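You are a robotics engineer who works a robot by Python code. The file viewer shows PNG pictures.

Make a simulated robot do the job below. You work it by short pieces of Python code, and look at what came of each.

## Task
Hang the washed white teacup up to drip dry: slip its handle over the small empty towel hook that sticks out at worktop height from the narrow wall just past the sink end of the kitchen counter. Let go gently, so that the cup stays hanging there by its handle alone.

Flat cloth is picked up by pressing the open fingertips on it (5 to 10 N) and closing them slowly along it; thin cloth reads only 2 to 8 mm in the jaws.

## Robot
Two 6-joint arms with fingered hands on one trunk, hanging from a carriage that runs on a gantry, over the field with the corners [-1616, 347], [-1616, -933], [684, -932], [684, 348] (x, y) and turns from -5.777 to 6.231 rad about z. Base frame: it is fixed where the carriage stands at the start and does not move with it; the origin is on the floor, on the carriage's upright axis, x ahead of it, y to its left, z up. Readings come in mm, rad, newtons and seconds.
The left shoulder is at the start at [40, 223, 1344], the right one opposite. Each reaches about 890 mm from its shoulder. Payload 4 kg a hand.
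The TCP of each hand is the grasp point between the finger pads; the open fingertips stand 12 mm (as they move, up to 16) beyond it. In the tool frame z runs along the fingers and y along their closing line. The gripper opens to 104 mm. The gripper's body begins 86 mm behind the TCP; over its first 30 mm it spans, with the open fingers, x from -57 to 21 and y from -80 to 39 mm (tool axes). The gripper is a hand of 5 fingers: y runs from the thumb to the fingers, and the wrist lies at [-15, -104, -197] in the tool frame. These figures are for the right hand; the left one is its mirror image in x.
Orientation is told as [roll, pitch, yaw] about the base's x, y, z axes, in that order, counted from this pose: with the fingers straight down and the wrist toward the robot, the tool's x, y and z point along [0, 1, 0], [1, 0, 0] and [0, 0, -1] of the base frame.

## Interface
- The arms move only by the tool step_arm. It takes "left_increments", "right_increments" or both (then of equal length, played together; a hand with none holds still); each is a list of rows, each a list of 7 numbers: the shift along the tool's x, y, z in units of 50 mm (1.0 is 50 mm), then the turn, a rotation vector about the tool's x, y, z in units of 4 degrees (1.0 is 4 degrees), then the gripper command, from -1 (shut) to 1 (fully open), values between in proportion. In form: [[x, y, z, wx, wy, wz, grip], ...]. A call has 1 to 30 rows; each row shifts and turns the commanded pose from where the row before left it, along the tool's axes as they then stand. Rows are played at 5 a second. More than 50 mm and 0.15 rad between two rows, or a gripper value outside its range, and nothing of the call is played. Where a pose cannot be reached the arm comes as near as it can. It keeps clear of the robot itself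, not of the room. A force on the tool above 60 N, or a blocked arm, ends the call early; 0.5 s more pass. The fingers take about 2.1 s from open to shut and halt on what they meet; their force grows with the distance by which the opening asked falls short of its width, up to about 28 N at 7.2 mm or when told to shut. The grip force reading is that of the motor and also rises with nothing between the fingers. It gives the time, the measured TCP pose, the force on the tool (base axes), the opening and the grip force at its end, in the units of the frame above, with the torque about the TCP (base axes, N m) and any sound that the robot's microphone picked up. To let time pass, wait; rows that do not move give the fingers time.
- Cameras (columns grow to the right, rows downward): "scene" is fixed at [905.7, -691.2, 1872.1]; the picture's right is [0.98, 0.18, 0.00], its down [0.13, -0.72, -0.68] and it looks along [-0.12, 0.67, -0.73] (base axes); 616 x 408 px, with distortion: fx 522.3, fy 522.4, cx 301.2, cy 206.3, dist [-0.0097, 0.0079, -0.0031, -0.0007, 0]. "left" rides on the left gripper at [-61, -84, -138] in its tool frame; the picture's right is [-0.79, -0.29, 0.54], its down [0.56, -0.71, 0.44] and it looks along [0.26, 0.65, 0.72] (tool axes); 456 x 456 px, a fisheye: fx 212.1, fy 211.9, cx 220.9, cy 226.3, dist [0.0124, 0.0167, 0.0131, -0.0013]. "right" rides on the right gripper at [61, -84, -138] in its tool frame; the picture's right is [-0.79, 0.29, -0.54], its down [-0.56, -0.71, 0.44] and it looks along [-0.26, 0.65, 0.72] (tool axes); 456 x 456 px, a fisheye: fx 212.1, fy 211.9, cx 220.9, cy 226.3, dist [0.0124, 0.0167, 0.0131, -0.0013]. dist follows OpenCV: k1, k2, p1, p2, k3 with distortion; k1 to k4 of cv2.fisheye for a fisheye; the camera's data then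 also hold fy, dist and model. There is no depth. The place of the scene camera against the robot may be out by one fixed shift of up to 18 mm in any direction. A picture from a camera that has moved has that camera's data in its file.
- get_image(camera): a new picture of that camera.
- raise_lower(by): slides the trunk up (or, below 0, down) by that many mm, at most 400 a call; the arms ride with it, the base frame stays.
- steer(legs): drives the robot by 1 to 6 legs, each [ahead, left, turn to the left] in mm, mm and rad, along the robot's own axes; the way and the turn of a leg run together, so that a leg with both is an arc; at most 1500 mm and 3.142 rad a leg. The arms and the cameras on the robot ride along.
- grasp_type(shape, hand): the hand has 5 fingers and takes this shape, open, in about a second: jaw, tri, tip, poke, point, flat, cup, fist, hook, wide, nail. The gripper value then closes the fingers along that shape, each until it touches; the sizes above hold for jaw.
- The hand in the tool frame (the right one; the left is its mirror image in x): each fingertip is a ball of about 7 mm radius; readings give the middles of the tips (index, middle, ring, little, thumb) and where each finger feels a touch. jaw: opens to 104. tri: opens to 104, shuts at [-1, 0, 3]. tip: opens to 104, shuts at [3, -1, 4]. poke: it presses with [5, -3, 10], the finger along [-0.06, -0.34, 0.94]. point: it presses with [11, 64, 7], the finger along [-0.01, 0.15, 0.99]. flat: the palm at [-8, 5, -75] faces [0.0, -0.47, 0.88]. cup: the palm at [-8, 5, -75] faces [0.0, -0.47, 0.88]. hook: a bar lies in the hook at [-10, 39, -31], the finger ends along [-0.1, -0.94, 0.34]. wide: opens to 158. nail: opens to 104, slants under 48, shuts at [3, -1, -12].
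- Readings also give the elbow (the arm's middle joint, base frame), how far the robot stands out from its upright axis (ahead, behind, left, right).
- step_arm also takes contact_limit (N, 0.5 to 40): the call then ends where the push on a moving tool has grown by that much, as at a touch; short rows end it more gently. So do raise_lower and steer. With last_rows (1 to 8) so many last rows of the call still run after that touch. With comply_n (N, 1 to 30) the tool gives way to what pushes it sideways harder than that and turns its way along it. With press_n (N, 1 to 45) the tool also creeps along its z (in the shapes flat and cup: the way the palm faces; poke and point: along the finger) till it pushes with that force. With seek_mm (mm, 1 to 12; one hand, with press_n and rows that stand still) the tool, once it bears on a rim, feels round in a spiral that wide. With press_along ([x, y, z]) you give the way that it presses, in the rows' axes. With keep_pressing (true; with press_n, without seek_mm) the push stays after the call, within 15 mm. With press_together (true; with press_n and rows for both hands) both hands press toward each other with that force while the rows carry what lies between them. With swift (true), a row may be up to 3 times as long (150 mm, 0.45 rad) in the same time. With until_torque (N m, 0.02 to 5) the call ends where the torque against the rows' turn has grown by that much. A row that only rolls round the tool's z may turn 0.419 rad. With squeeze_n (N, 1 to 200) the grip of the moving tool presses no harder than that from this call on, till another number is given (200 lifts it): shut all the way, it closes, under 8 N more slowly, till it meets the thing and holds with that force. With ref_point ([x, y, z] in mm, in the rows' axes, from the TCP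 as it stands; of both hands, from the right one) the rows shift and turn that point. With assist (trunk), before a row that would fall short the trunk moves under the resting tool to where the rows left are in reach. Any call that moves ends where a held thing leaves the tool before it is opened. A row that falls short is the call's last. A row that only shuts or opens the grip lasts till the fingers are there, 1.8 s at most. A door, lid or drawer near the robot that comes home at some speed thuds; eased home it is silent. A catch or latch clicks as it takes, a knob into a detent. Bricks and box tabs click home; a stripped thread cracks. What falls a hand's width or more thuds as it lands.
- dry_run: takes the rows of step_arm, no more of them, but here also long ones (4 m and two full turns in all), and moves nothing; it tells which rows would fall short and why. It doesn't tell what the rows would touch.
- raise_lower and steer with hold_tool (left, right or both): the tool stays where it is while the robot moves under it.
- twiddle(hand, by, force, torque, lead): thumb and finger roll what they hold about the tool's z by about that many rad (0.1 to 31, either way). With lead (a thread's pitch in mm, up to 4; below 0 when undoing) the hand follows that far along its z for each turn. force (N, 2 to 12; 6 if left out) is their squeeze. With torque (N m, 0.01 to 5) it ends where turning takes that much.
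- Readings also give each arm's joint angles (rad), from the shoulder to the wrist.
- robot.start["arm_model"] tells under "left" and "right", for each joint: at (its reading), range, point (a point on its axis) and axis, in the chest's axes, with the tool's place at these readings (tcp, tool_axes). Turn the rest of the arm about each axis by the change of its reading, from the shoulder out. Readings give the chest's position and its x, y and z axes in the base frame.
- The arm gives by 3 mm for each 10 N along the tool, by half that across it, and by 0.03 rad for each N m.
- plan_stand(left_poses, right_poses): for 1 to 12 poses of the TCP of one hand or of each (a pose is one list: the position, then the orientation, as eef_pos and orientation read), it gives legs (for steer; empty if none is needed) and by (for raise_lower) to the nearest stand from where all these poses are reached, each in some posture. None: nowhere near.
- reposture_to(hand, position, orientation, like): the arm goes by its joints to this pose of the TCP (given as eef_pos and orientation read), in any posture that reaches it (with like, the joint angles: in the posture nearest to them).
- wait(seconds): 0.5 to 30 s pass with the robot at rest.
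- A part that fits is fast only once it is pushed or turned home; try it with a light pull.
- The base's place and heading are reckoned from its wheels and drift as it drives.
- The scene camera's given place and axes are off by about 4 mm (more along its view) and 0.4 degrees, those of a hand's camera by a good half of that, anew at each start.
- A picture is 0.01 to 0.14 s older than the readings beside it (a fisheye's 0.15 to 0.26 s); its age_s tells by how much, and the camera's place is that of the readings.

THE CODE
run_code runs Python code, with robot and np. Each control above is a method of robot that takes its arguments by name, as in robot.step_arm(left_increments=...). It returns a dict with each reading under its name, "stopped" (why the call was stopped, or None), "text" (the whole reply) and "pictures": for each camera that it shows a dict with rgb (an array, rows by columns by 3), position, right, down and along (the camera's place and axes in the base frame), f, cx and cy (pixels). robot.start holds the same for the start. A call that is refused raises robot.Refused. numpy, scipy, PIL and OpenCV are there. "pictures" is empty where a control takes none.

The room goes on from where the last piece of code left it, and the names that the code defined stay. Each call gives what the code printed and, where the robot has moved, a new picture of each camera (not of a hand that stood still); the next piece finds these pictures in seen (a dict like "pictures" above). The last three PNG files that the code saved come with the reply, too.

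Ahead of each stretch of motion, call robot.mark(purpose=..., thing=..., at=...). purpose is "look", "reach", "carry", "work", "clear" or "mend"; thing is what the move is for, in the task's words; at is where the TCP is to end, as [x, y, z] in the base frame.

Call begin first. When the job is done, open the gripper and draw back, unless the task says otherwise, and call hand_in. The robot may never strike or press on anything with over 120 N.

Request:
begin()

```text
The code runs in /workdir/runs/start0.
time: 0.0
left_eef_pos: [402.1, 223.4, 1020.8]
left_orientation: [0.0, 0.0, -0.001]
left_ft_force: [0.4, 0.7, 0.6]
left_ft_torque: [0.01, 0.03, 0.0]
left_finger_gap: 103.7
left_gripper_force: 0.0
left_shape: jaw
left_fingertips: [[-10.8, 57.9, 2.7], [10.5, 58.6, 3.9], [31.3, 58.8, -0.8], [55.0, 55.4, -17.9], [0.1, -59.6, 2.2]]
left_joint angles: [0.058, 0.524, 0.0, 2.358, -2.709, 1.689, -2.777]
left_elbow: [83.9, 397.9, 1047.3]
right_eef_pos: [591.5, -424.0, 1265.9]
right_orientation: [-0.001, 0.0, -0.001]
right_ft_force: [0.1, 0.0, 0.4]
right_ft_torque: [-0.01, 0.02, 0.02]
right_finger_gap: 103.6
right_gripper_force: 0.0
right_shape: jaw
right_fingertips: [[10.6, 57.7, 3.5], [-9.9, 58.9, 4.3], [-31.2, 59.1, 0.1], [-54.6, 55.6, -18.3], [-0.1, -59.3, 2.3]]
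right_joint angles: [0.998, 0.461, 0.0, 1.658, 0.476, -2.002, 0.044]
right_elbow: [314.8, -378.1, 1200.7]
trunk travel left (down, up): [-757.0, 43.0]
robot x, y, heading: [1.8, 2.5, -0.001]
stands out: [668.0, 94.0, 469.0, 487.0]
chest position: [0.0, -1.4, 1345.2]
chest axes: [[1.0, 0.0, 0.0], [0.0, 1.0, 0.0], [0.0, 0.0, 1.0]]
at 0 s; pictures: scene, right, left
```

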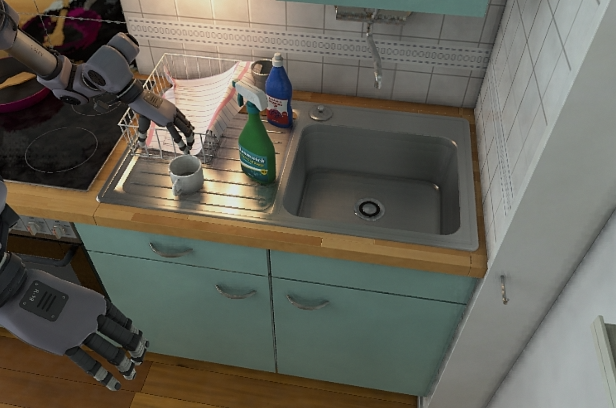

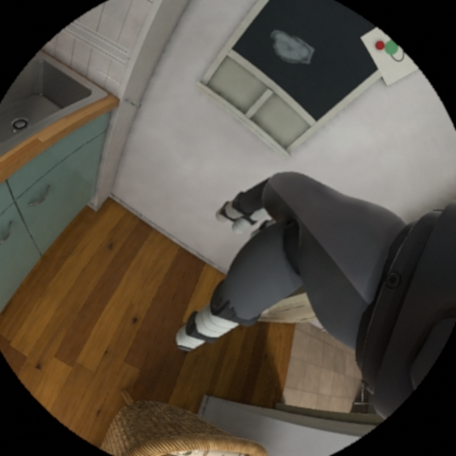

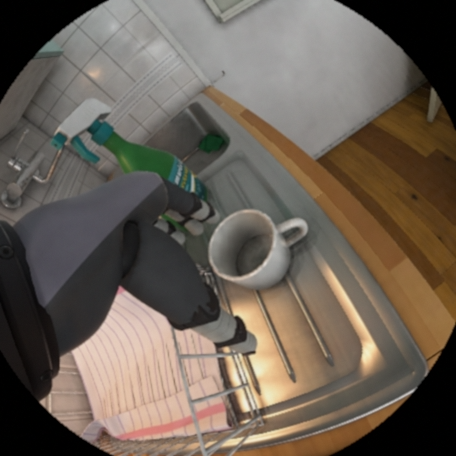

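```python
import numpy as np, cv2, os
from PIL import Image
print(robot.start.keys())
P=robot.start['pictures']
for k,v in P.items():
    print(k,{a:(b if a!='rgb' else b.shape) for a,b in v.items()})
print(robot.start['arm_model'])
def crop(img,x0,y0,x1,y1,s,name):
    c=img[y0:y1,x0:x1]
    c=cv2.resize(c,None,fx=s,fy=s,interpolation=cv2.INTER_CUBIC)
    Image.fromarray(c).save(name)
crop(P['scene']['rgb'],0,0,616,408,2,'s_full.png')
crop(P['scene']['rgb'],150,130,230,210,10,'s_cup.png')
crop(P['scene']['rgb'],465,250,545,330,10,'s_hook.png')
print(os.getcwd(), os.listdir('.'))
```

```text
dict_keys(['stopped', 'text', 'time', 'left_eef_pos', 'left_orientation', 'left_ft_force', 'left_ft_torque', 'left_finger_gap', 'left_gripper_force', 'left_shape', 'left_fingertips', 'left_joint angles', 'left_elbow', 'right_eef_pos', 'right_orientation', 'right_ft_force', 'right_ft_torque', 'right_finger_gap', 'right_gripper_force', 'right_shape', 'right_fingertips', 'right_joint angles', 'right_elbow', 'trunk travel left (down, up)', 'robot x, y, heading', 'stands out', 'chest position', 'chest axes', 'pictures', 'arm_model'])
scene {'position': array([ 905.7, -691.2, 1872.1]), 'right': array([0.9843, 0.1763, 0.    ]), 'down': array([ 0.1285, -0.7174, -0.6848]), 'along': array([-0.1207,  0.674 , -0.7288]), 'f': 522.3, 'cx': 301.2, 'cy': 206.3, 'fy': 522.4, 'dist': array([-0.0097,  0.0079, -0.0031, -0.0007,  0.    ]), 'model': 'radial', 'age_s': 0.037, 'rgb': (408, 616, 3)}
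right {'position': array([ 507.9, -364.1, 1405.5]), 'right': array([ 0.2876, -0.7888,  0.5432]), 'down': array([-0.7071, -0.5574, -0.4351]), 'along': array([ 0.646 , -0.2589, -0.7182]), 'f': 212.1, 'cx': 220.9, 'cy': 226.3, 'fy': 211.9, 'dist': array([ 0.0124,  0.0167,  0.0131, -0.0013]), 'model': 'fisheye', 'age_s': 0.227, 'rgb': (456, 456, 3)}
left {'position': array([ 319. ,  163. , 1161.5]), 'right': array([-0.2881, -0.7894, -0.5421]), 'down': array([-0.7064,  0.5574, -0.4362]), 'along': array([ 0.6464,  0.2573, -0.7183]), 'f': 212.1, 'cx': 220.9, 'cy': 226.3, 'fy': 211.9, 'dist': array([ 0.0124,  0.0167,  0.0131, -0.0013]), 'model': 'fisheye', 'age_s': 0.243, 'rgb': (456, 456, 3)}
{'left': {'at': [0.05725, 0.5243, 0.0, 2.35759, -2.70893, 1.68896, -2.77699], 'range': [[-1.15192, 2.96706], [-0.40143, 2.56563], [0.0, 0.0], [0.03491, 2.51327], [-2.86234, 2.86234], [-2.00713, 2.00713], [-3.00197, 3.00197]], 'point': [[40.0, 152.4, 0.0], [40.0, 223.0, 0.0], [45.1, 274.7, -89.2], [87.3, 395.2, -295.7], [175.9, 370.9, -248.4], [298.8, 238.0, -124.9], [331.9, 238.0, -168.8]], 'axis': [[0.0, -1.0, 0.0], [0.9984, 0.0, 0.0572], [0.0, 0.0, 0.0], [0.0286, -0.8657, -0.4997], [-0.6699, 0.3544, -0.6524], [0.2851, 0.9341, 0.2148], [-0.6018, 0.0, 0.7987]], 'slides': [False, False, False, False, False, False, False], 'tcp': [403.2, 223.0, -322.1], 'tool_axes': [[0.0003, 1.0, 0.0001], [1.0, -0.0003, 0.0], [0.0, 0.0001, -1.0]]}, 'right': {'at': [0.99885, 0.46007, 0.0, 1.65859, 0.47647, -2.00207, 0.04294], 'range': [[-1.15192, 2.96706], [-0.40143, 2.56563], [0.0, 0.0], [0.03491, 2.51327], [-2.86234, 2.86234], [-2.00713, 2.00713], [-3.00197, 3.00197]], 'point': [[40.0, -152.3, 0.0], [40.0, -223.0, 0.0], [117.8, -268.8, -50.1], [315.6, -375.8, -141.4], [386.6, -385.3, -66.9], [488.1, -439.7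, 119.6], [521.2, -439.7, 75.7]], 'axis': [[0.0, -1.0, 0.0], [-0.5413, 0.0, -0.8408], [0.0, 0.0, 0.0], [-0.3734, -0.896, 0.2404], [0.4732, 0.0389, 0.8801], [0.0342, -0.9991, 0.0258], [0.6019, 0.0, -0.7986]], 'slides': [False, False, False, False, False, False, False], 'tcp': [592.6, -424.7, -77.6], 'tool_axes': [[0.0, 1.0, 0.0], [1.0, 0.0, 0.0001], [0.0001, 0.0, -1.0]]}}
/workdir/runs/start0 ['s_full.png', 'now.json', 's_cup.png', '.link', '.new', '.mark', '.shown', 's_hook.png', 'printed.txt', 'pics']
at 0 s; pictures: s_full.png, s_cup.png, s_hook.png
```

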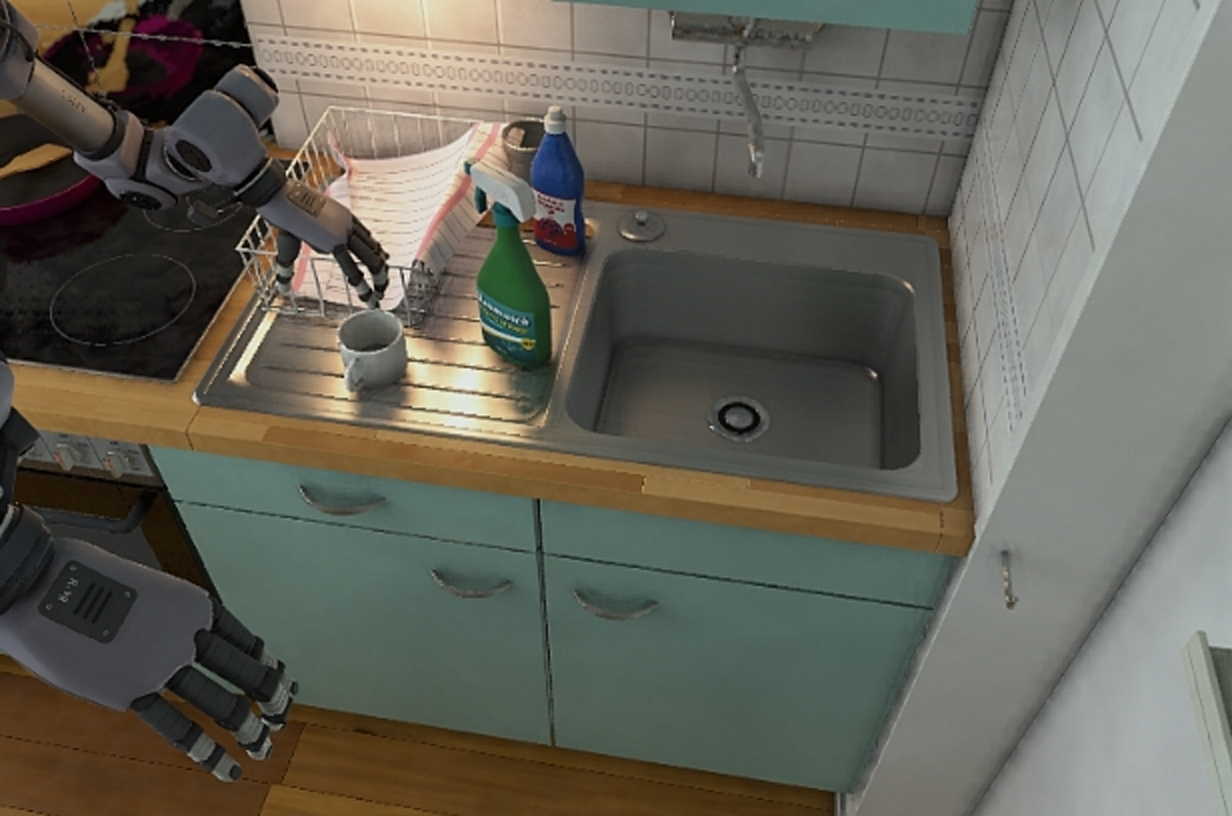

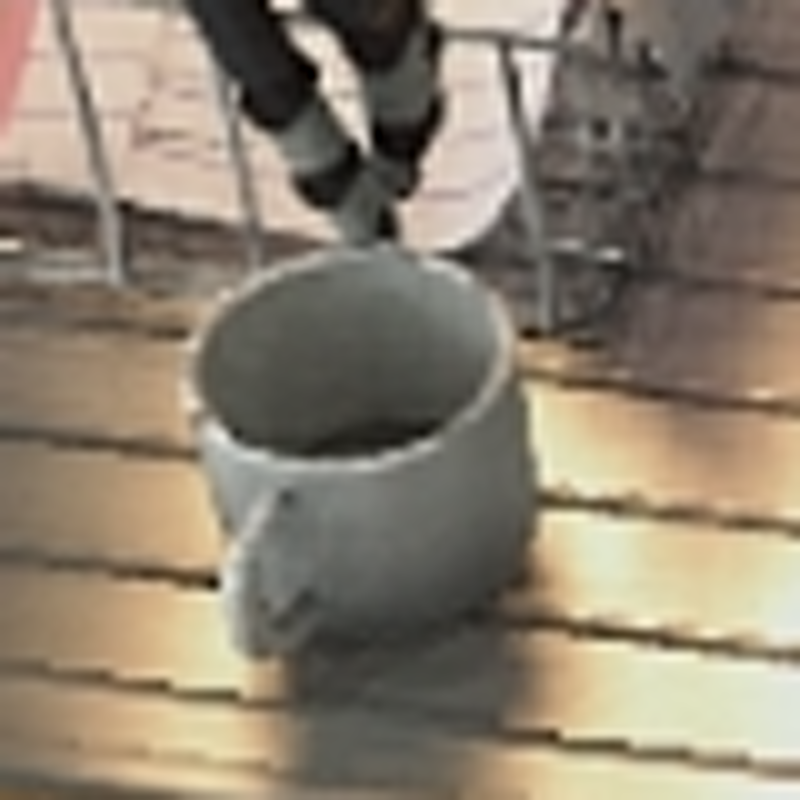

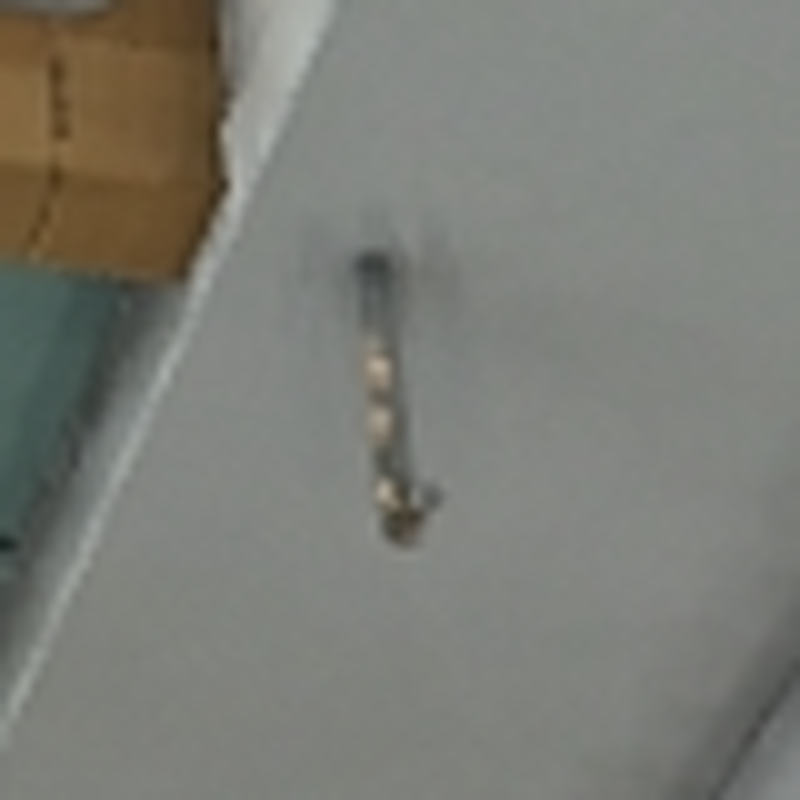

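```python
crop(P['left']['rgb'],195,190,325,320,7,'l_cup.png')
crop(P['left']['rgb'],185,50,255,120,12,'l_hook.png')
crop(P['right']['rgb'],95,70,165,140,12,'r_hook.png')
```

```text
at 0 s; pictures: l_cup.png, l_hook.png, r_hook.png
```

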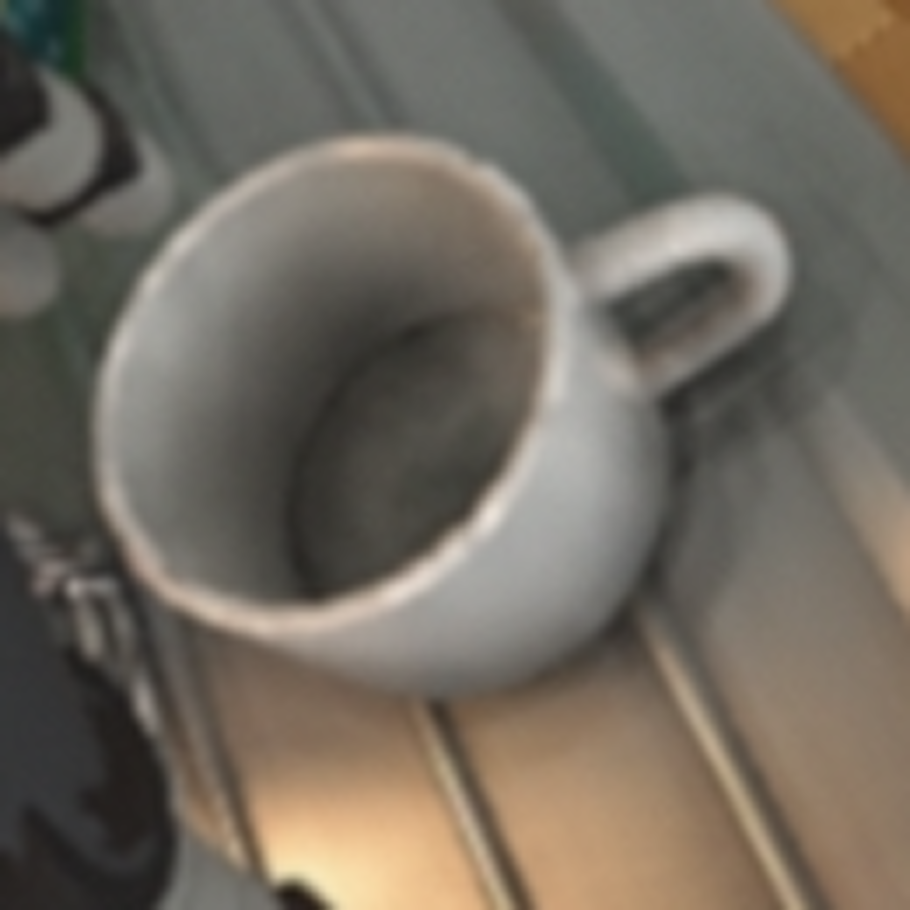

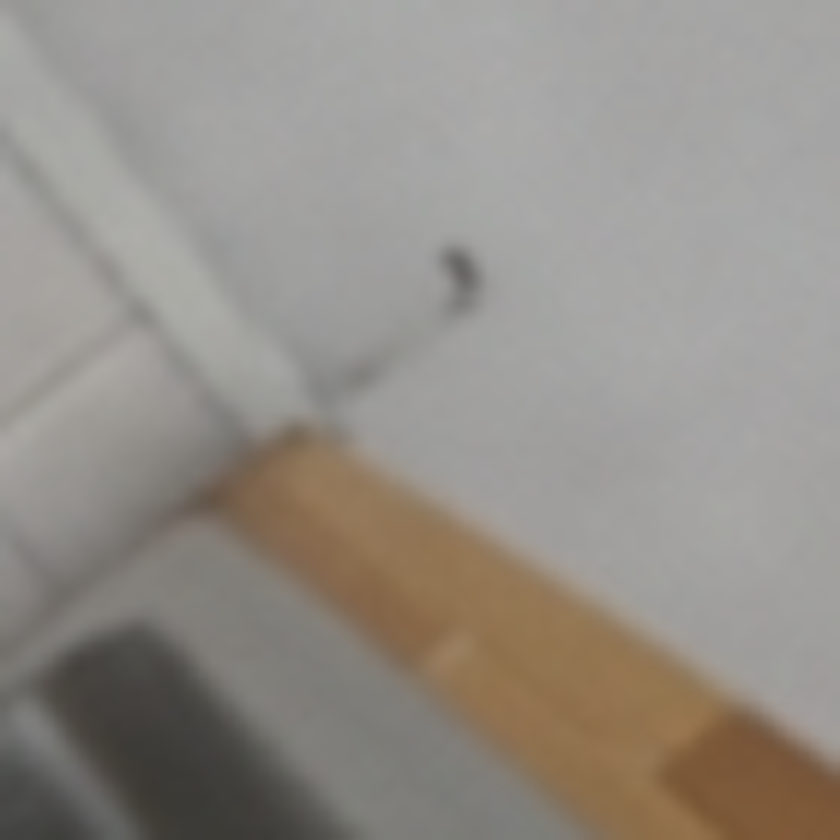

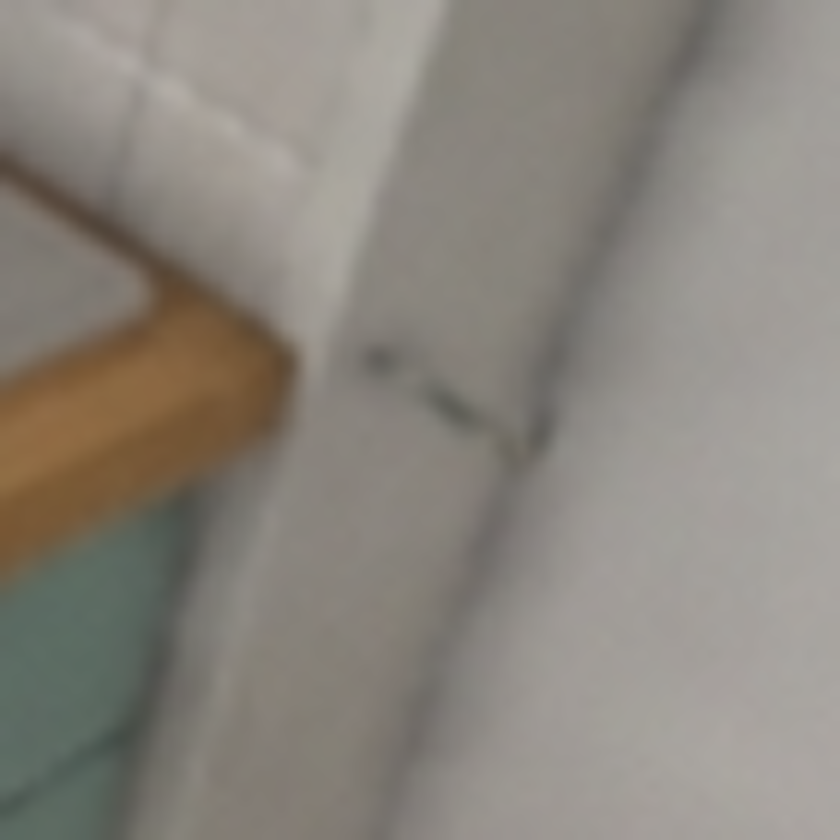

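```python
from scipy.spatial.transform import Rotation as Rot
from scipy.optimize import least_squares
np.set_printoptions(precision=3,suppress=True,linewidth=160)
def camR(c):
    M=np.array([c['right'],c['down'],c['along']],float).T
    U,_,Vt=np.linalg.svd(M); return U@Vt
def K(c): return np.array([[c['f'],0,c['cx']],[0,c['fy'],c['cy']],[0,0,1.]])
def ray(c,uv):
    p=np.array(uv,float).reshape(-1,1,2)
    if c['model']=='fisheye':
        x=(p[:,0,0]-c['cx'])/c['f']; y=(p[:,0,1]-c['cy'])/c['fy']
        td=np.hypot(x,y); th=td.copy(); k=c['dist']
        for _ in range(30):
            f=th*(1+k[0]*th**2+k[1]*th**4+k[2]*th**6+k[3]*th**8)-td
            df=1+3*k[0]*th**2+5*k[1]*th**4+7*k[2]*th**6+9*k[3]*th**8
            th=th-f/df
        s=np.sin(th)/np.maximum(td,1e-9)
        d=np.stack([x*s,y*s,np.cos(th)],1)
    else:
        q=cv2.undistortPoints(p,K(c),np.array(c['dist'])).reshape(-1,2)
        d=np.c_[q,np.ones(len(q))]; d/=np.linalg.norm(d,axis=1)[:,None]
    d=d@camR(c).T
    return d[0] if np.ndim(uv)==1 else d
def proj(c,X):
    X=np.array(X,float); one=X.ndim==1
    q=(X.reshape(-1,3)-c['position'])@camR(c)
    if c['model']=='fisheye':
        r=np.hypot(q[:,0],q[:,1]); th=np.arctan2(r,q[:,2]); k=c['dist']
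        td=th*(1+k[0]*th**2+k[1]*th**4+k[2]*th**6+k[3]*th**8)
        uv=np.stack([c['cx']+c['f']*td*q[:,0]/np.maximum(r,1e-9),c['cy']+c['fy']*td*q[:,1]/np.maximum(r,1e-9)],1)
    else:
        uv=cv2.projectPoints(q,np.zeros(3),np.zeros(3),K(c),np.array(c['dist']))[0].reshape(-1,2)
    return uv[0] if one else uv
def tri(obs):
    A=np.zeros((3,3));b=np.zeros(3)
    for c,uv in obs:
        d=ray(c,uv); M=np.eye(3)-np.outer(d,d); A+=M; b+=M@c['position']
    X=np.linalg.solve(A,b)
    res=[np.linalg.norm(np.cross(X-c['position'],ray(c,uv))) for c,uv in obs]
    return X,np.round(res,1)
def onz(c,uv,z):
    d=ray(c,uv); return c['position']+d*(z-c['position'][2])/d[2]
def un(x0,y0,s,u,v): return (x0+(u+.5)/s-.5,y0+(v+.5)/s-.5)
S,L,Rr=P['scene'],P['left'],P['right']
print('hook base',tri([(S,un(465,250,10,373,265)),(Rr,un(95,70,12,378,358))]))
print('hook bend',tri([(S,un(465,250,10,402,530)),(Rr,un(95,70,12,528,455)),(L,un(185,50,12,465,298))]))
print('hook bend LR',tri([(Rr,un(95,70,12,528,455)),(L,un(185,50,12,465,298))]))
print('hook tip',tri([(S,un(465,250,10,430,495)),(Rr,un(95,70,12,545,410)),(L,un(185,50,12,452,255))]))
print('hook tip LR',tri([(Rr,un(95,70,12,545,410)),(L,un(185,50,12,452,255))]))
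print('corner',tri([(S,un(465,250,10,228,185)),(Rr,un(95,70,12,298,360)),(L,un(185,50,12,305,425))]))
print('cup rim ctr',tri([(S,un(150,130,10,350,355)),(L,un(195,190,7,330,385))]))
print('handle',tri([(S,un(150,130,10,240,590)),(L,un(195,190,7,765,235))]))
```

```text
hook base (array([1227.246,   54.469,  911.23 ]), array([7.9, 7.9]))
hook bend (array([1233.038,   -8.988,  904.195]), array([6.8, 8.9, 2.8]))
hook bend LR (array([1246.749,  -10.558,  896.989]), array([3.3, 3.3]))
hook tip (array([1232.704,  -11.446,  922.057]), array([6.3, 6.1, 2.5]))
hook tip LR (array([1242.583,  -13.229,  916.524]), array([0.4, 0.4]))
corner (array([1197.256,   69.459,  912.032]), array([9.1, 8.8, 1.2]))
cup rim ctr (array([443.597, 215.447, 983.508]), array([2.7, 2.7]))
handle (array([434.481, 148.654, 964.877]), array([2.5, 2.5]))
at 0 s; pictures: none, as the robot has not moved
```

```python
R0=np.array([[0,1,0],[1,0,0],[0,0,-1.]]).T
def oriR(o): return Rot.from_euler('xyz',o).as_matrix()@R0
def Rori(R): return Rot.from_matrix(R@R0.T).as_euler('xyz')
st=robot.start
def tips(r,h):
    return np.array(r[h+'_eef_pos'])+np.array(r[h+'_fingertips'])@oriR(r[h+'_orientation']).T
def overlay(c,x0,y0,x1,y1,s,name,pts=(),lines=(),gain=None):
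    im=cv2.resize(np.ascontiguousarray(c['rgb'][y0:y1,x0:x1]),None,fx=s,fy=s,interpolation=cv2.INTER_CUBIC)
    if gain is not None:
        im=np.clip(255*(im/255.)**gain,0,255).astype(np.uint8)
    cols=[(255,0,0),(0,255,0),(0,120,255),(255,255,0),(255,0,255),(0,255,255)]
    for i,pp in enumerate(pts):
        for uv in proj(c,np.array(pp,float).reshape(-1,3)):
            cv2.circle(im,(int(round((uv[0]-x0+.5)*s-.5)),int(round((uv[1]-y0+.5)*s-.5))),3,cols[i%6],-1)
    for i,pp in enumerate(lines):
        uv=proj(c,np.array(pp,float).reshape(-1,3))
        q=np.round((uv-[x0,y0]+.5)*s-.5).astype(np.int32)
        cv2.polylines(im,[q.reshape(-1,1,2)],False,cols[i%6],1,cv2.LINE_AA)
    Image.fromarray(im).save(name); return im
overlay(S,60,300,170,408,8,'a.png',[tips(st,'right')],gain=.7)
overlay(S,120,90,220,170,9,'b.png',[tips(st,'left')],gain=.7)
overlay(L,0,0,456,456,2,'c.png',[tips(st,'left')],gain=.8)
print(tips(st,'left'),tips(st,'right'))
```

```text
[[ 459.989  212.542 1018.1  ]
 [ 460.71   233.841 1016.9  ]
 [ 460.931  254.641 1021.6  ]
 [ 457.555  278.345 1038.7  ]
 [ 342.5    223.56  1018.6  ]] [[ 649.211 -413.461 1262.389]
 [ 650.39  -433.963 1261.61 ]
 [ 650.569 -455.259 1265.831]
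 [ 647.045 -478.637 1284.255]
 [ 532.2   -424.043 1263.6  ]]
at 0 s; pictures: a.png, b.png, c.png
```

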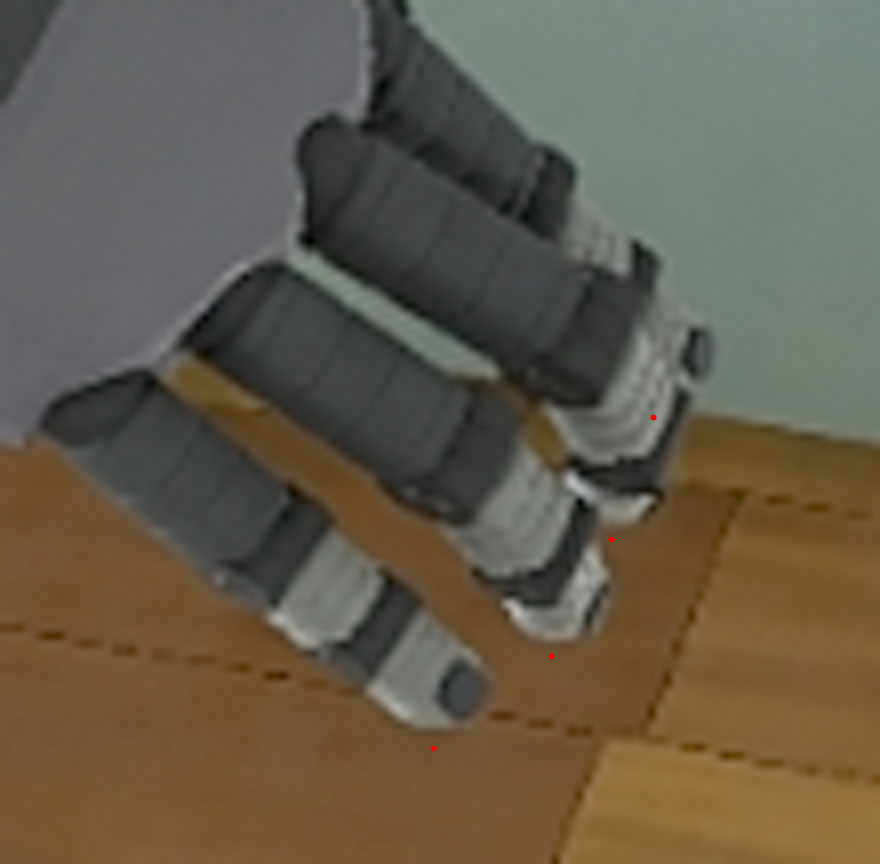

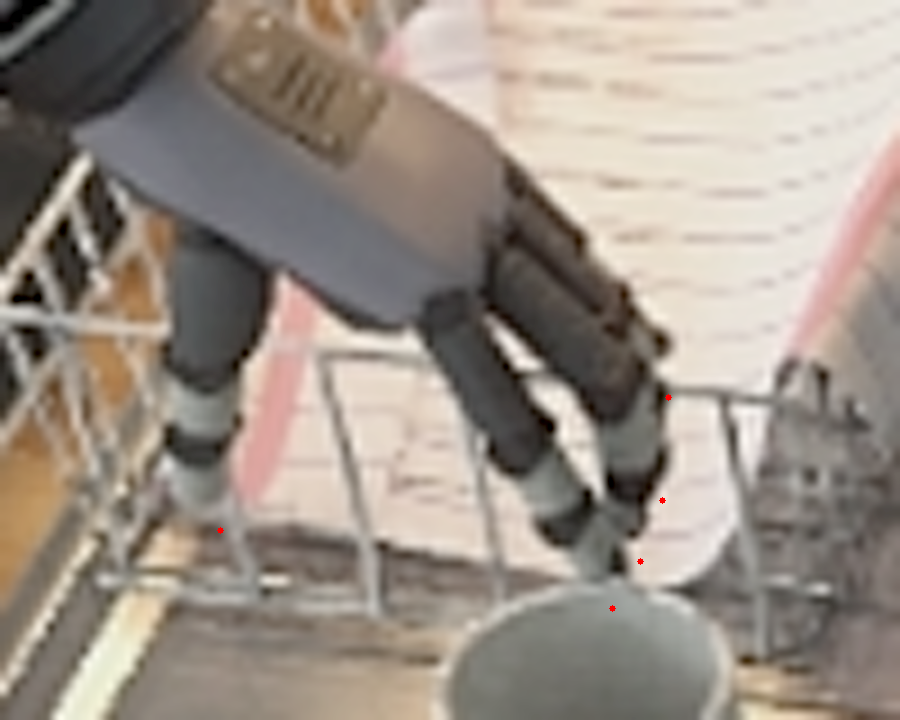

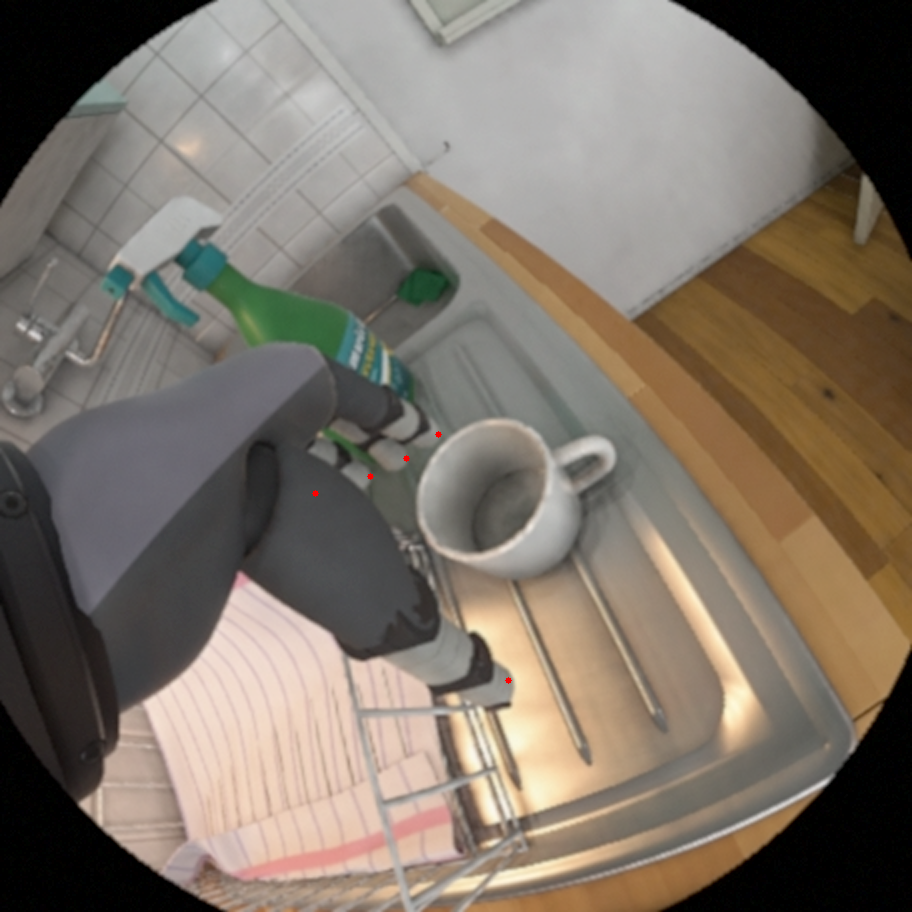

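```python
def grid(c,x0,y0,x1,y1,s,name,step=10,gain=None):
    im=cv2.resize(np.ascontiguousarray(c['rgb'][y0:y1,x0:x1]),None,fx=s,fy=s,interpolation=cv2.INTER_CUBIC)
    if gain is not None: im=np.clip(255*(im/255.)**gain,0,255).astype(np.uint8)
    Image.fromarray(im).save(name)
grid(Rr,0,40,150,270,5,'a.png',gain=.7)
grid(S,250,80,530,330,4,'b.png',gain=.7)
grid(S,80,150,280,310,6,'c.png',gain=.8)
```

```text
at 0 s; pictures: a.png, b.png, c.png
```

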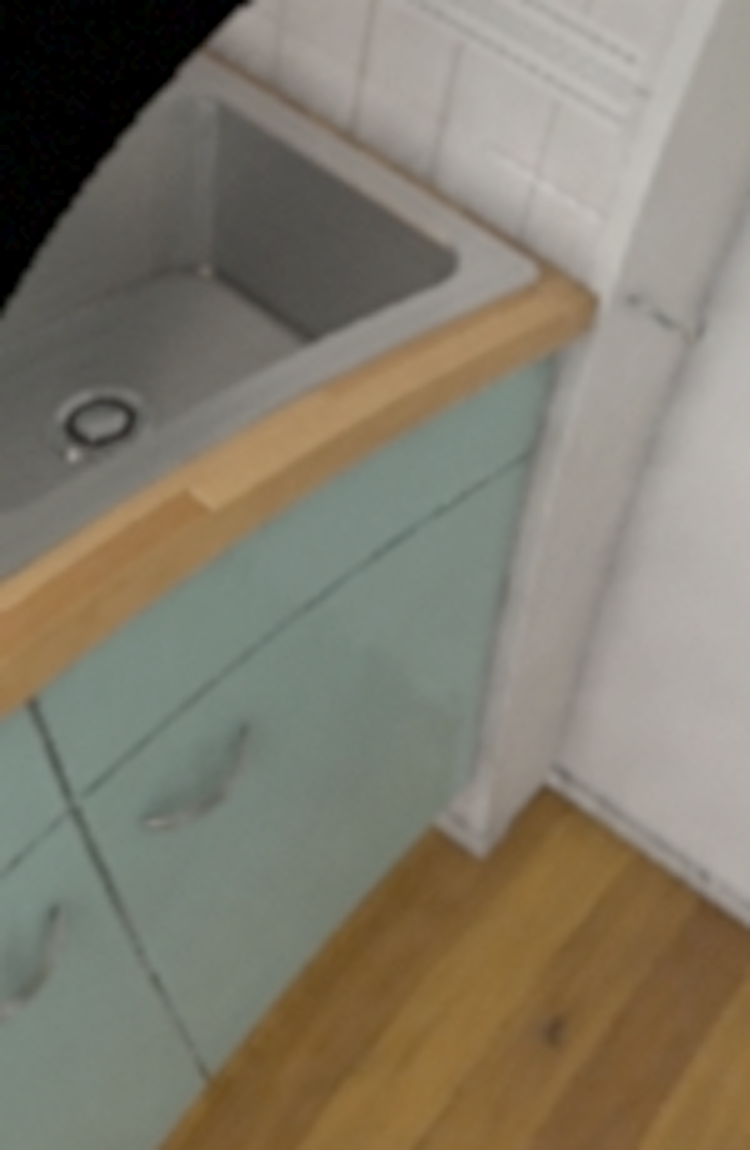

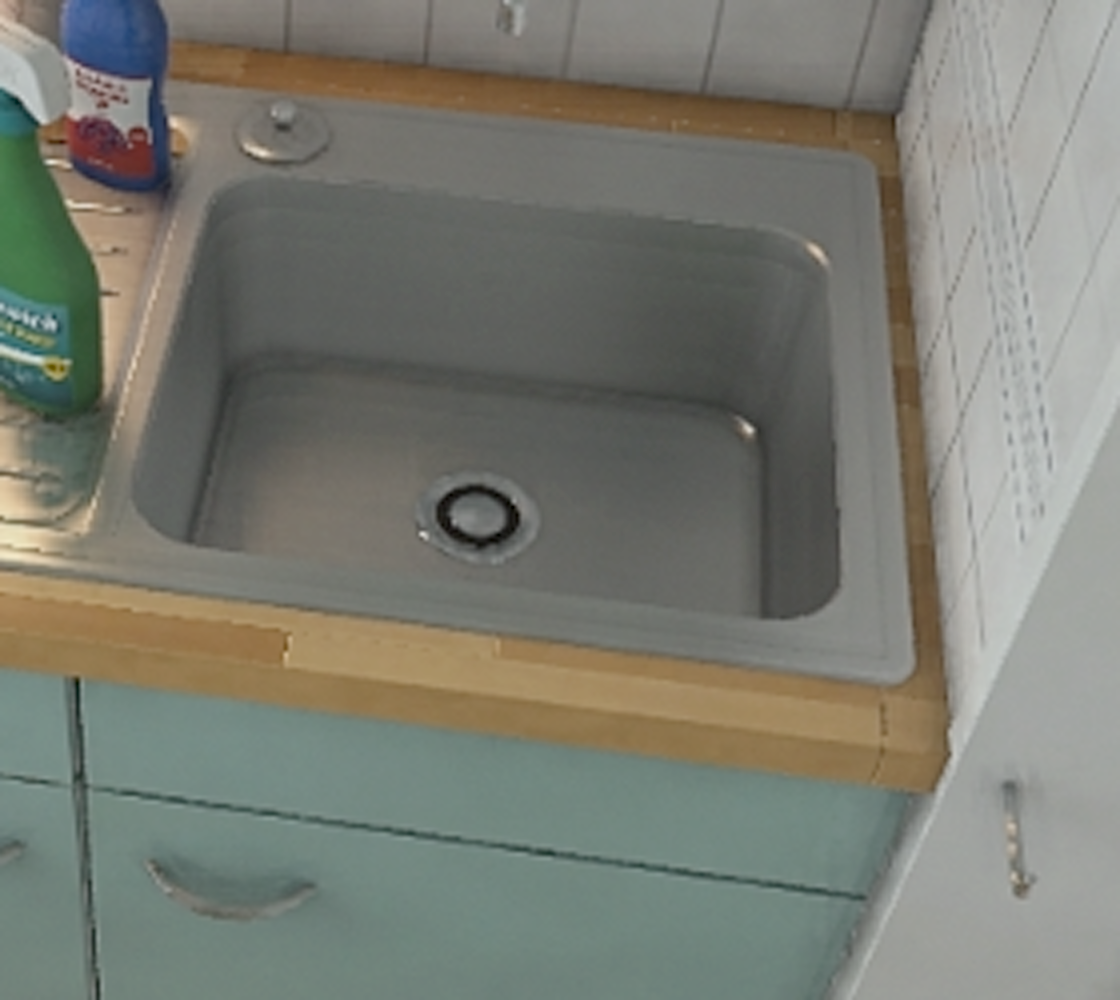

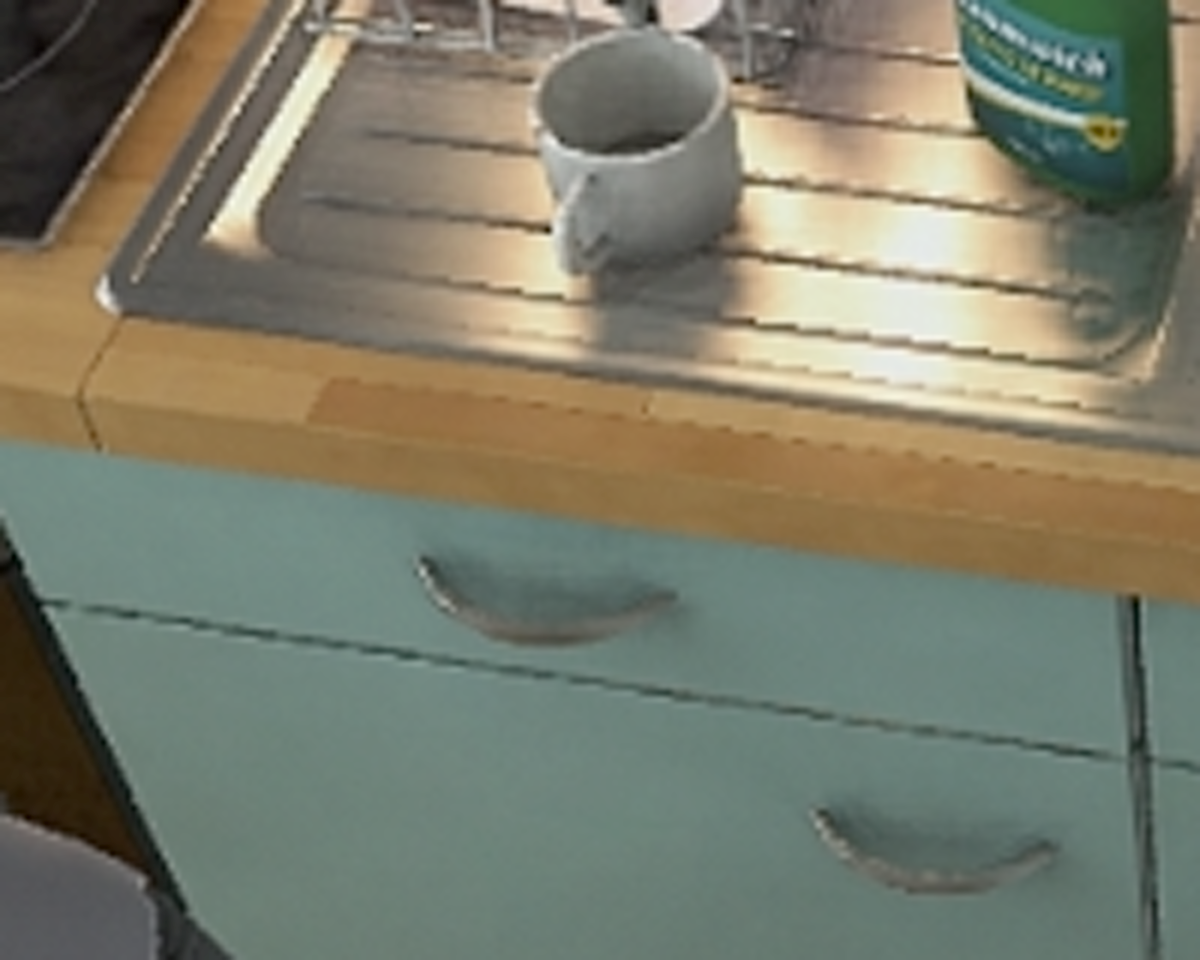

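```python
grid(L,330,200,456,410,5,'a.png',gain=1.1)
grid(L,190,60,340,220,6,'b.png',gain=1.0)
grid(Rr,180,0,456,170,4,'c.png',gain=.8)
```

```text
at 0 s; pictures: a.png, b.png, c.png
```

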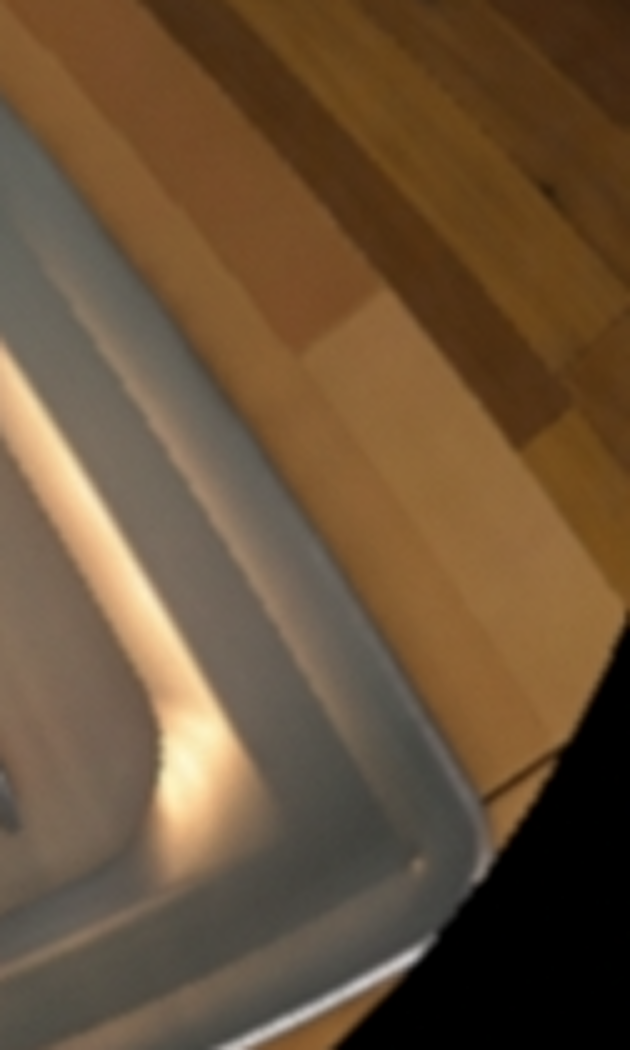

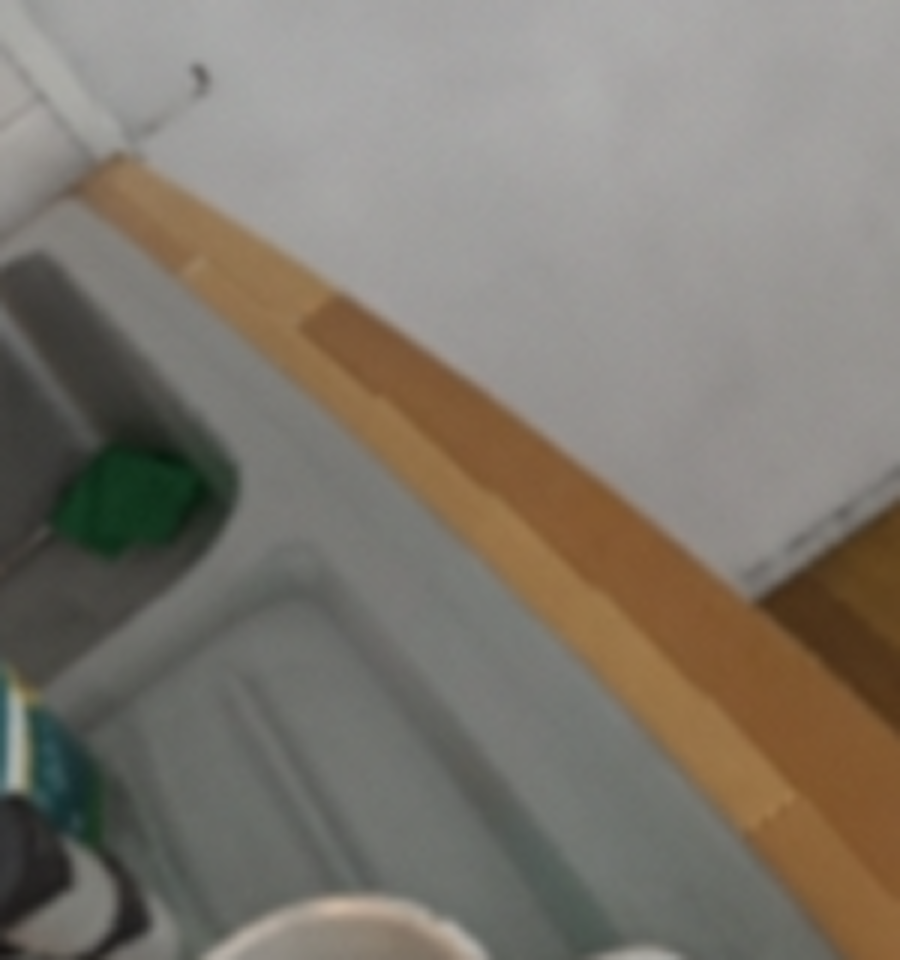

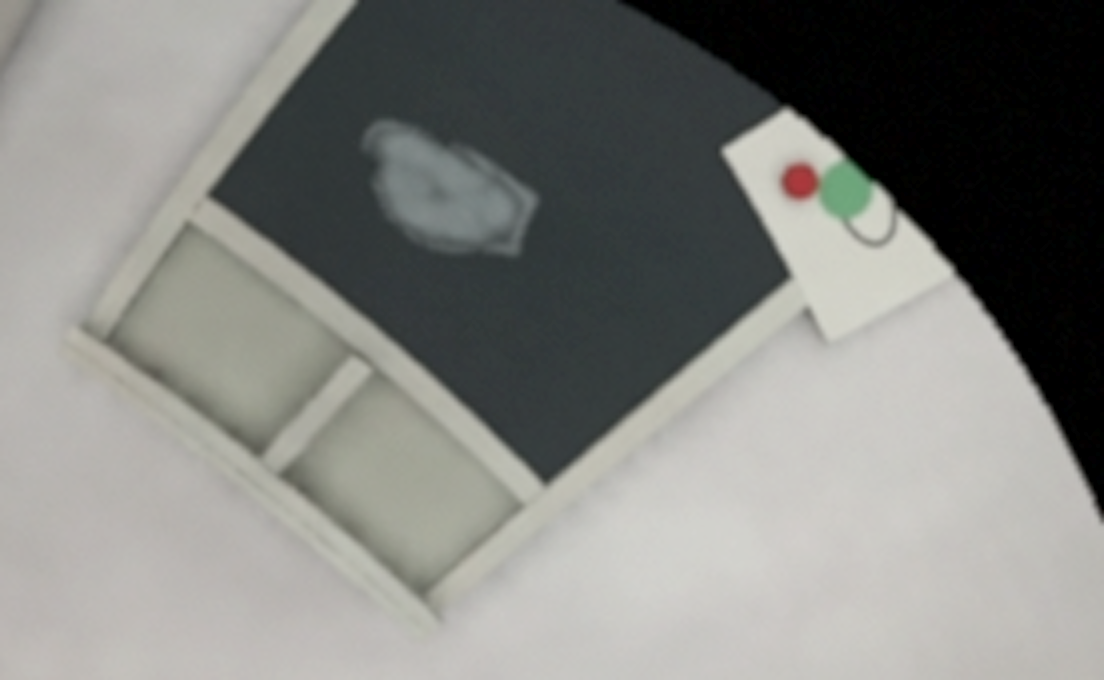

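```python
Sc=lambda u,v:un(80,150,6,u,v); Sb=lambda u,v:un(250,80,4,u,v)
La=lambda u,v:un(330,200,5,u,v); Lb=lambda u,v:un(190,60,6,u,v); Ra=lambda u,v:un(0,40,5,u,v)
F={
'j1':{'S':Sc(328,381),'L':La(303,355)},
'j2':{'S':Sc(306,426),'L':La(385,288)},
'j3':{'S':Sc(121,318),'L':La(484,803)},
'j4':{'S':Sc(652,394),'L':Lb(797,795)},
'j5':{'S':Sb(288,633),'L':Lb(297,327),'R':Ra(190,487)},
'j6':{'S':Sb(286,668),'L':Lb(337,292),'R':Ra(215,511)},
'corner':{'S':un(465,250,10,228,185),'R':un(95,70,12,298,360),'L':un(185,50,12,305,425)},
'drain':{'S':Sb(479,514),'R':Ra(101,420)},
'cross':{'S':Sb(81,785),'R':Ra(75,803)},
'h1':{'S':Sb(150,863),'R':Ra(145,823)},
'h2':{'S':Sb(316,888),'R':Ra(247,725)},
'doorbot':{'S':(552/2-.25,744/2-.25),'R':Ra(209,1080)},
'hbase':{'S':un(465,250,10,373,265),'R':un(95,70,12,378,358)},
'hbend':{'S':un(465,250,10,402,530),'R':un(95,70,12,528,455),'L':un(185,50,12,465,298)},
'htip':{'S':un(465,250,10,430,495),'R':un(95,70,12,545,410),'L':un(185,50,12,452,255)},
}
C0={'S':S,'L':L,'R':Rr}
def adj(c,dp,dr):
    c=dict(c); Rm=Rot.from_rotvec(dr).as_matrix()@camR(c)
    c['position']=c['position']+dp; c['right'],c['down'],c['along']=Rm.T; return c
names=list(F)
X0=np.array([tri([(C0[k],uv) for k,uv in F[n].items()])[0] for n in names])
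tipobs=[(tips(st,'right')[3],un(60,300,8,440,695)),(tips(st,'right')[2],un(60,300,8,560,605)),(tips(st,'right')[1],un(60,300,8,620,490)),(tips(st,'left')[4],un(120,90,9,205,490)),(tips(st,'left')[0],un(120,90,9,598,565))]
def unpack(p):
    C={k:adj(C0[k],p[6*i:6*i+3],p[6*i+3:6*i+6]) for i,k in enumerate('SLR')}
    return C,p[19:].reshape(-1,3),p[18]
def res(p):
    C,X,zt=unpack(p); r=[]
    for n,x in zip(names,X):
        for k,uv in F[n].items(): r+=list((proj(C[k],x)-uv)/.5)
        if n[0]=='j' or n=='corner': r.append((x[2]-zt)/.7)
    for x,uv in tipobs: r+=list((proj(C['S'],x)-uv)/2.)
    r+=list(p[0:3]/11)+list(p[3:6]/.005)
    for i in (1,2): r+=list(p[6*i:6*i+3]/2)+list(p[6*i+3:6*i+6]/.004)
    return np.array(r)
sol=least_squares(res,np.r_[np.zeros(18),912,X0.ravel()],x_scale='jac')
C,X,zt=unpack(sol.x)
print(sol.cost,sol.x[:18].reshape(3,6),zt)
for n,x in zip(names,X): print(n,x,[np.round(proj(C[k],x)-uv,1) for k,uv in F[n].items()])
for x,uv in tipobs: print(proj(C['S'],x)-uv)
print('floor corners',onz(C['R'],Ra(483,857),0),onz(C['R'],Ra(548,785),0),onz(C['R'],Ra(745,925),0))
```

```text
34.643262258901665 [[-3.772 -5.296 -8.087 -0.    -0.003 -0.005]
 [ 0.257 -0.702 -0.662 -0.001  0.001 -0.003]
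 [-1.734  0.491  1.287  0.     0.     0.005]] 911.6484663010607
j1 [348.801  90.46  911.298] [array([-0.1, -0.5]), array([ 0.1, -0.1])]
j2 [349.39   65.642 911.221] [array([-0.1, -0.5]), array([ 0.1, -0.2])]
j3 [250.231 109.687 911.241] [array([ 0.3, -0.6]), array([ 0.2, -0.1])]
j4 [485.067  95.849 913.241] [array([-0.5,  2.5]), array([-1. ,  0.7])]
j5 [817.639  91.388 911.757] [array([ 0.5, -0. ]), array([ 0.1, -0.2]), array([-0.6,  0.5])]
j6 [819.38   66.786 911.439] [array([ 0.2, -0.6]), array([1., 0.]), array([-0. , -0.5])]
corner [1197.291   67.376  911.342] [array([-0.4,  0.3]), array([ 0.3, -0.8]), array([-0.5, -0.2])]
drain [922.855 363.664 746.295] [array([0. , 0.1]), array([-0.1, -0.1])]
cross [684.231  88.629 730.053] [array([ 0. , -0.1]), array([0.1, 0.1])]
h1 [729.264  88.581 648.673] [array([-0. ,  0.1]), array([-0.1, -0.1])]
h2 [844.494  90.994 646.004] [array([ 0.1, -0.2]), array([0.2, 0.3])]
doorbot [682.248  86.343 171.002] [array([ 0.1, -0.2]), array([0.2, 0.3])]
hbase [1231.627   57.981  902.448] [array([-0. ,  0.1]), array([-0.1, -0.2])]
hbend [1232.586  -11.459  901.568] [array([ 0.2, -0.2]), array([-0.2, -0. ]), array([ 0.5, -0.1])]
htip [1232.932  -13.953  919.193] [array([ 0. , -0.2]), array([0.2, 0.6]), array([-0.3, -0.1])]
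[-0.495 -0.175]
[-0.798 -0.189]
[-0.881 -0.321]
[0.095 0.385]
[0.299 0.595]
floor corners [1195.905   56.726    0.   ] [1359.239   57.687    0.   ] [1358.655 -320.26     0.   ]
at 0 s; pictures: none, as the robot has not moved
```

```python
del F['j4']; names=list(F)
X0=np.array([tri([(C0[k],uv) for k,uv in F[n].items()])[0] for n in names])
sol=least_squares(res,np.r_[np.zeros(18),912,X0.ravel()],x_scale='jac')
C,X,zt=unpack(sol.x); camadj=sol.x[:18].reshape(3,6).copy()
print(sol.cost,camadj,zt)
for n,x in zip(names,X): print(n,x)
Lc=lambda u,v:un(195,190,7,u,v); Scup=lambda u,v:un(150,130,10,u,v)
rimL=[Lc(*p) for p in [(370,146),(440,152),(505,190),(548,250),(561,320),(550,390),(522,460),(487,518),(420,575),(350,612),(280,627),(200,607),(140,555),(108,480),(106,400),(130,315),(180,245),(250,185),(310,158)]]
rimS=[Scup(*p) for p in [(192,375),(215,312),(270,270),(350,249),(440,258),(495,295),(510,340),(490,395),(430,442),(350,466),(270,462),(215,430)]]
def rres(p):
    r=[]
    for c,pts,w in ((C['L'],rimL,1),(C['S'],rimS,.6)):
        for uv in pts:
            x=onz(c,uv,p[2]); r.append(w*(np.hypot(*(x[:2]-p[:2]))-p[3]))
    return np.array(r)
s2=least_squares(rres,[444,215,980,38]); print(s2.x,s2.fun)
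cc=s2.x
a=np.linspace(0,2*np.pi,80)
def circ(c,r,z): return np.c_[c[0]+r*np.cos(a),c[1]+r*np.sin(a),np.full(80,z)]
overlay(C['L'],195,190,325,320,7,'a.png',lines=[circ(cc,cc[3],cc[2]),circ(cc,cc[3]+1.5,cc[2]-30),circ(cc,cc[3],cc[2]-55),circ(cc,cc[3]-6,cc[2]-66)])
overlay(C['S'],150,130,230,210,10,'b.png',lines=[circ(cc,cc[3],cc[2]),circ(cc,cc[3]+1.5,cc[2]-30),circ(cc,cc[3],cc[2]-55),circ(cc,cc[3]-6,cc[2]-66)])
print('handle',tri([(C['S'],Scup(240,590)),(C['L'],Lc(765,235))]),tri([(C['S'],Scup(278,500)),(C['L'],Lc(585,272))]))
```

```text
12.65027856555567 [[-2.949 -6.205 -6.695 -0.    -0.002 -0.005]
 [ 0.056 -1.065 -1.023 -0.001  0.    -0.002]
 [-1.714  0.416  1.292  0.001  0.     0.005]] 910.8966387935053
j1 [348.783  90.327 910.913]
j2 [349.377  65.53  910.861]
j3 [250.198 109.457 910.877]
j5 [818.351  91.855 911.186]
j6 [820.067  67.229 910.87 ]
corner [1198.797   67.906  910.672]
drain [923.935 364.927 745.799]
cross [684.697  89.243 729.978]
h1 [729.764  89.146 648.582]
h2 [845.152  91.601 645.702]
doorbot [682.607  86.496 171.743]
hbase [1233.149   58.528  901.942]
hbend [1233.911  -11.285  901.299]
htip [1234.271  -13.781  918.941]
[449.304 214.365 976.692  40.298] [-0.287  0.209  0.253  0.532  0.163 -0.575 -0.862 -0.317 -0.659 -0.121  0.611  0.409  0.165  0.039  0.088  0.615 -0.155 -0.155 -0.41  -0.236  0.016  0.28
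 -0.048 -0.176 -0.406 -0.631 -0.4    0.009  0.68   1.167  0.507]
handle (array([438.272, 146.07 , 956.175]), array([1.8, 1.8])) (array([443.132, 171.071, 966.127]), array([0.6, 0.6]))
at 0 s; pictures: a.png, b.png
```

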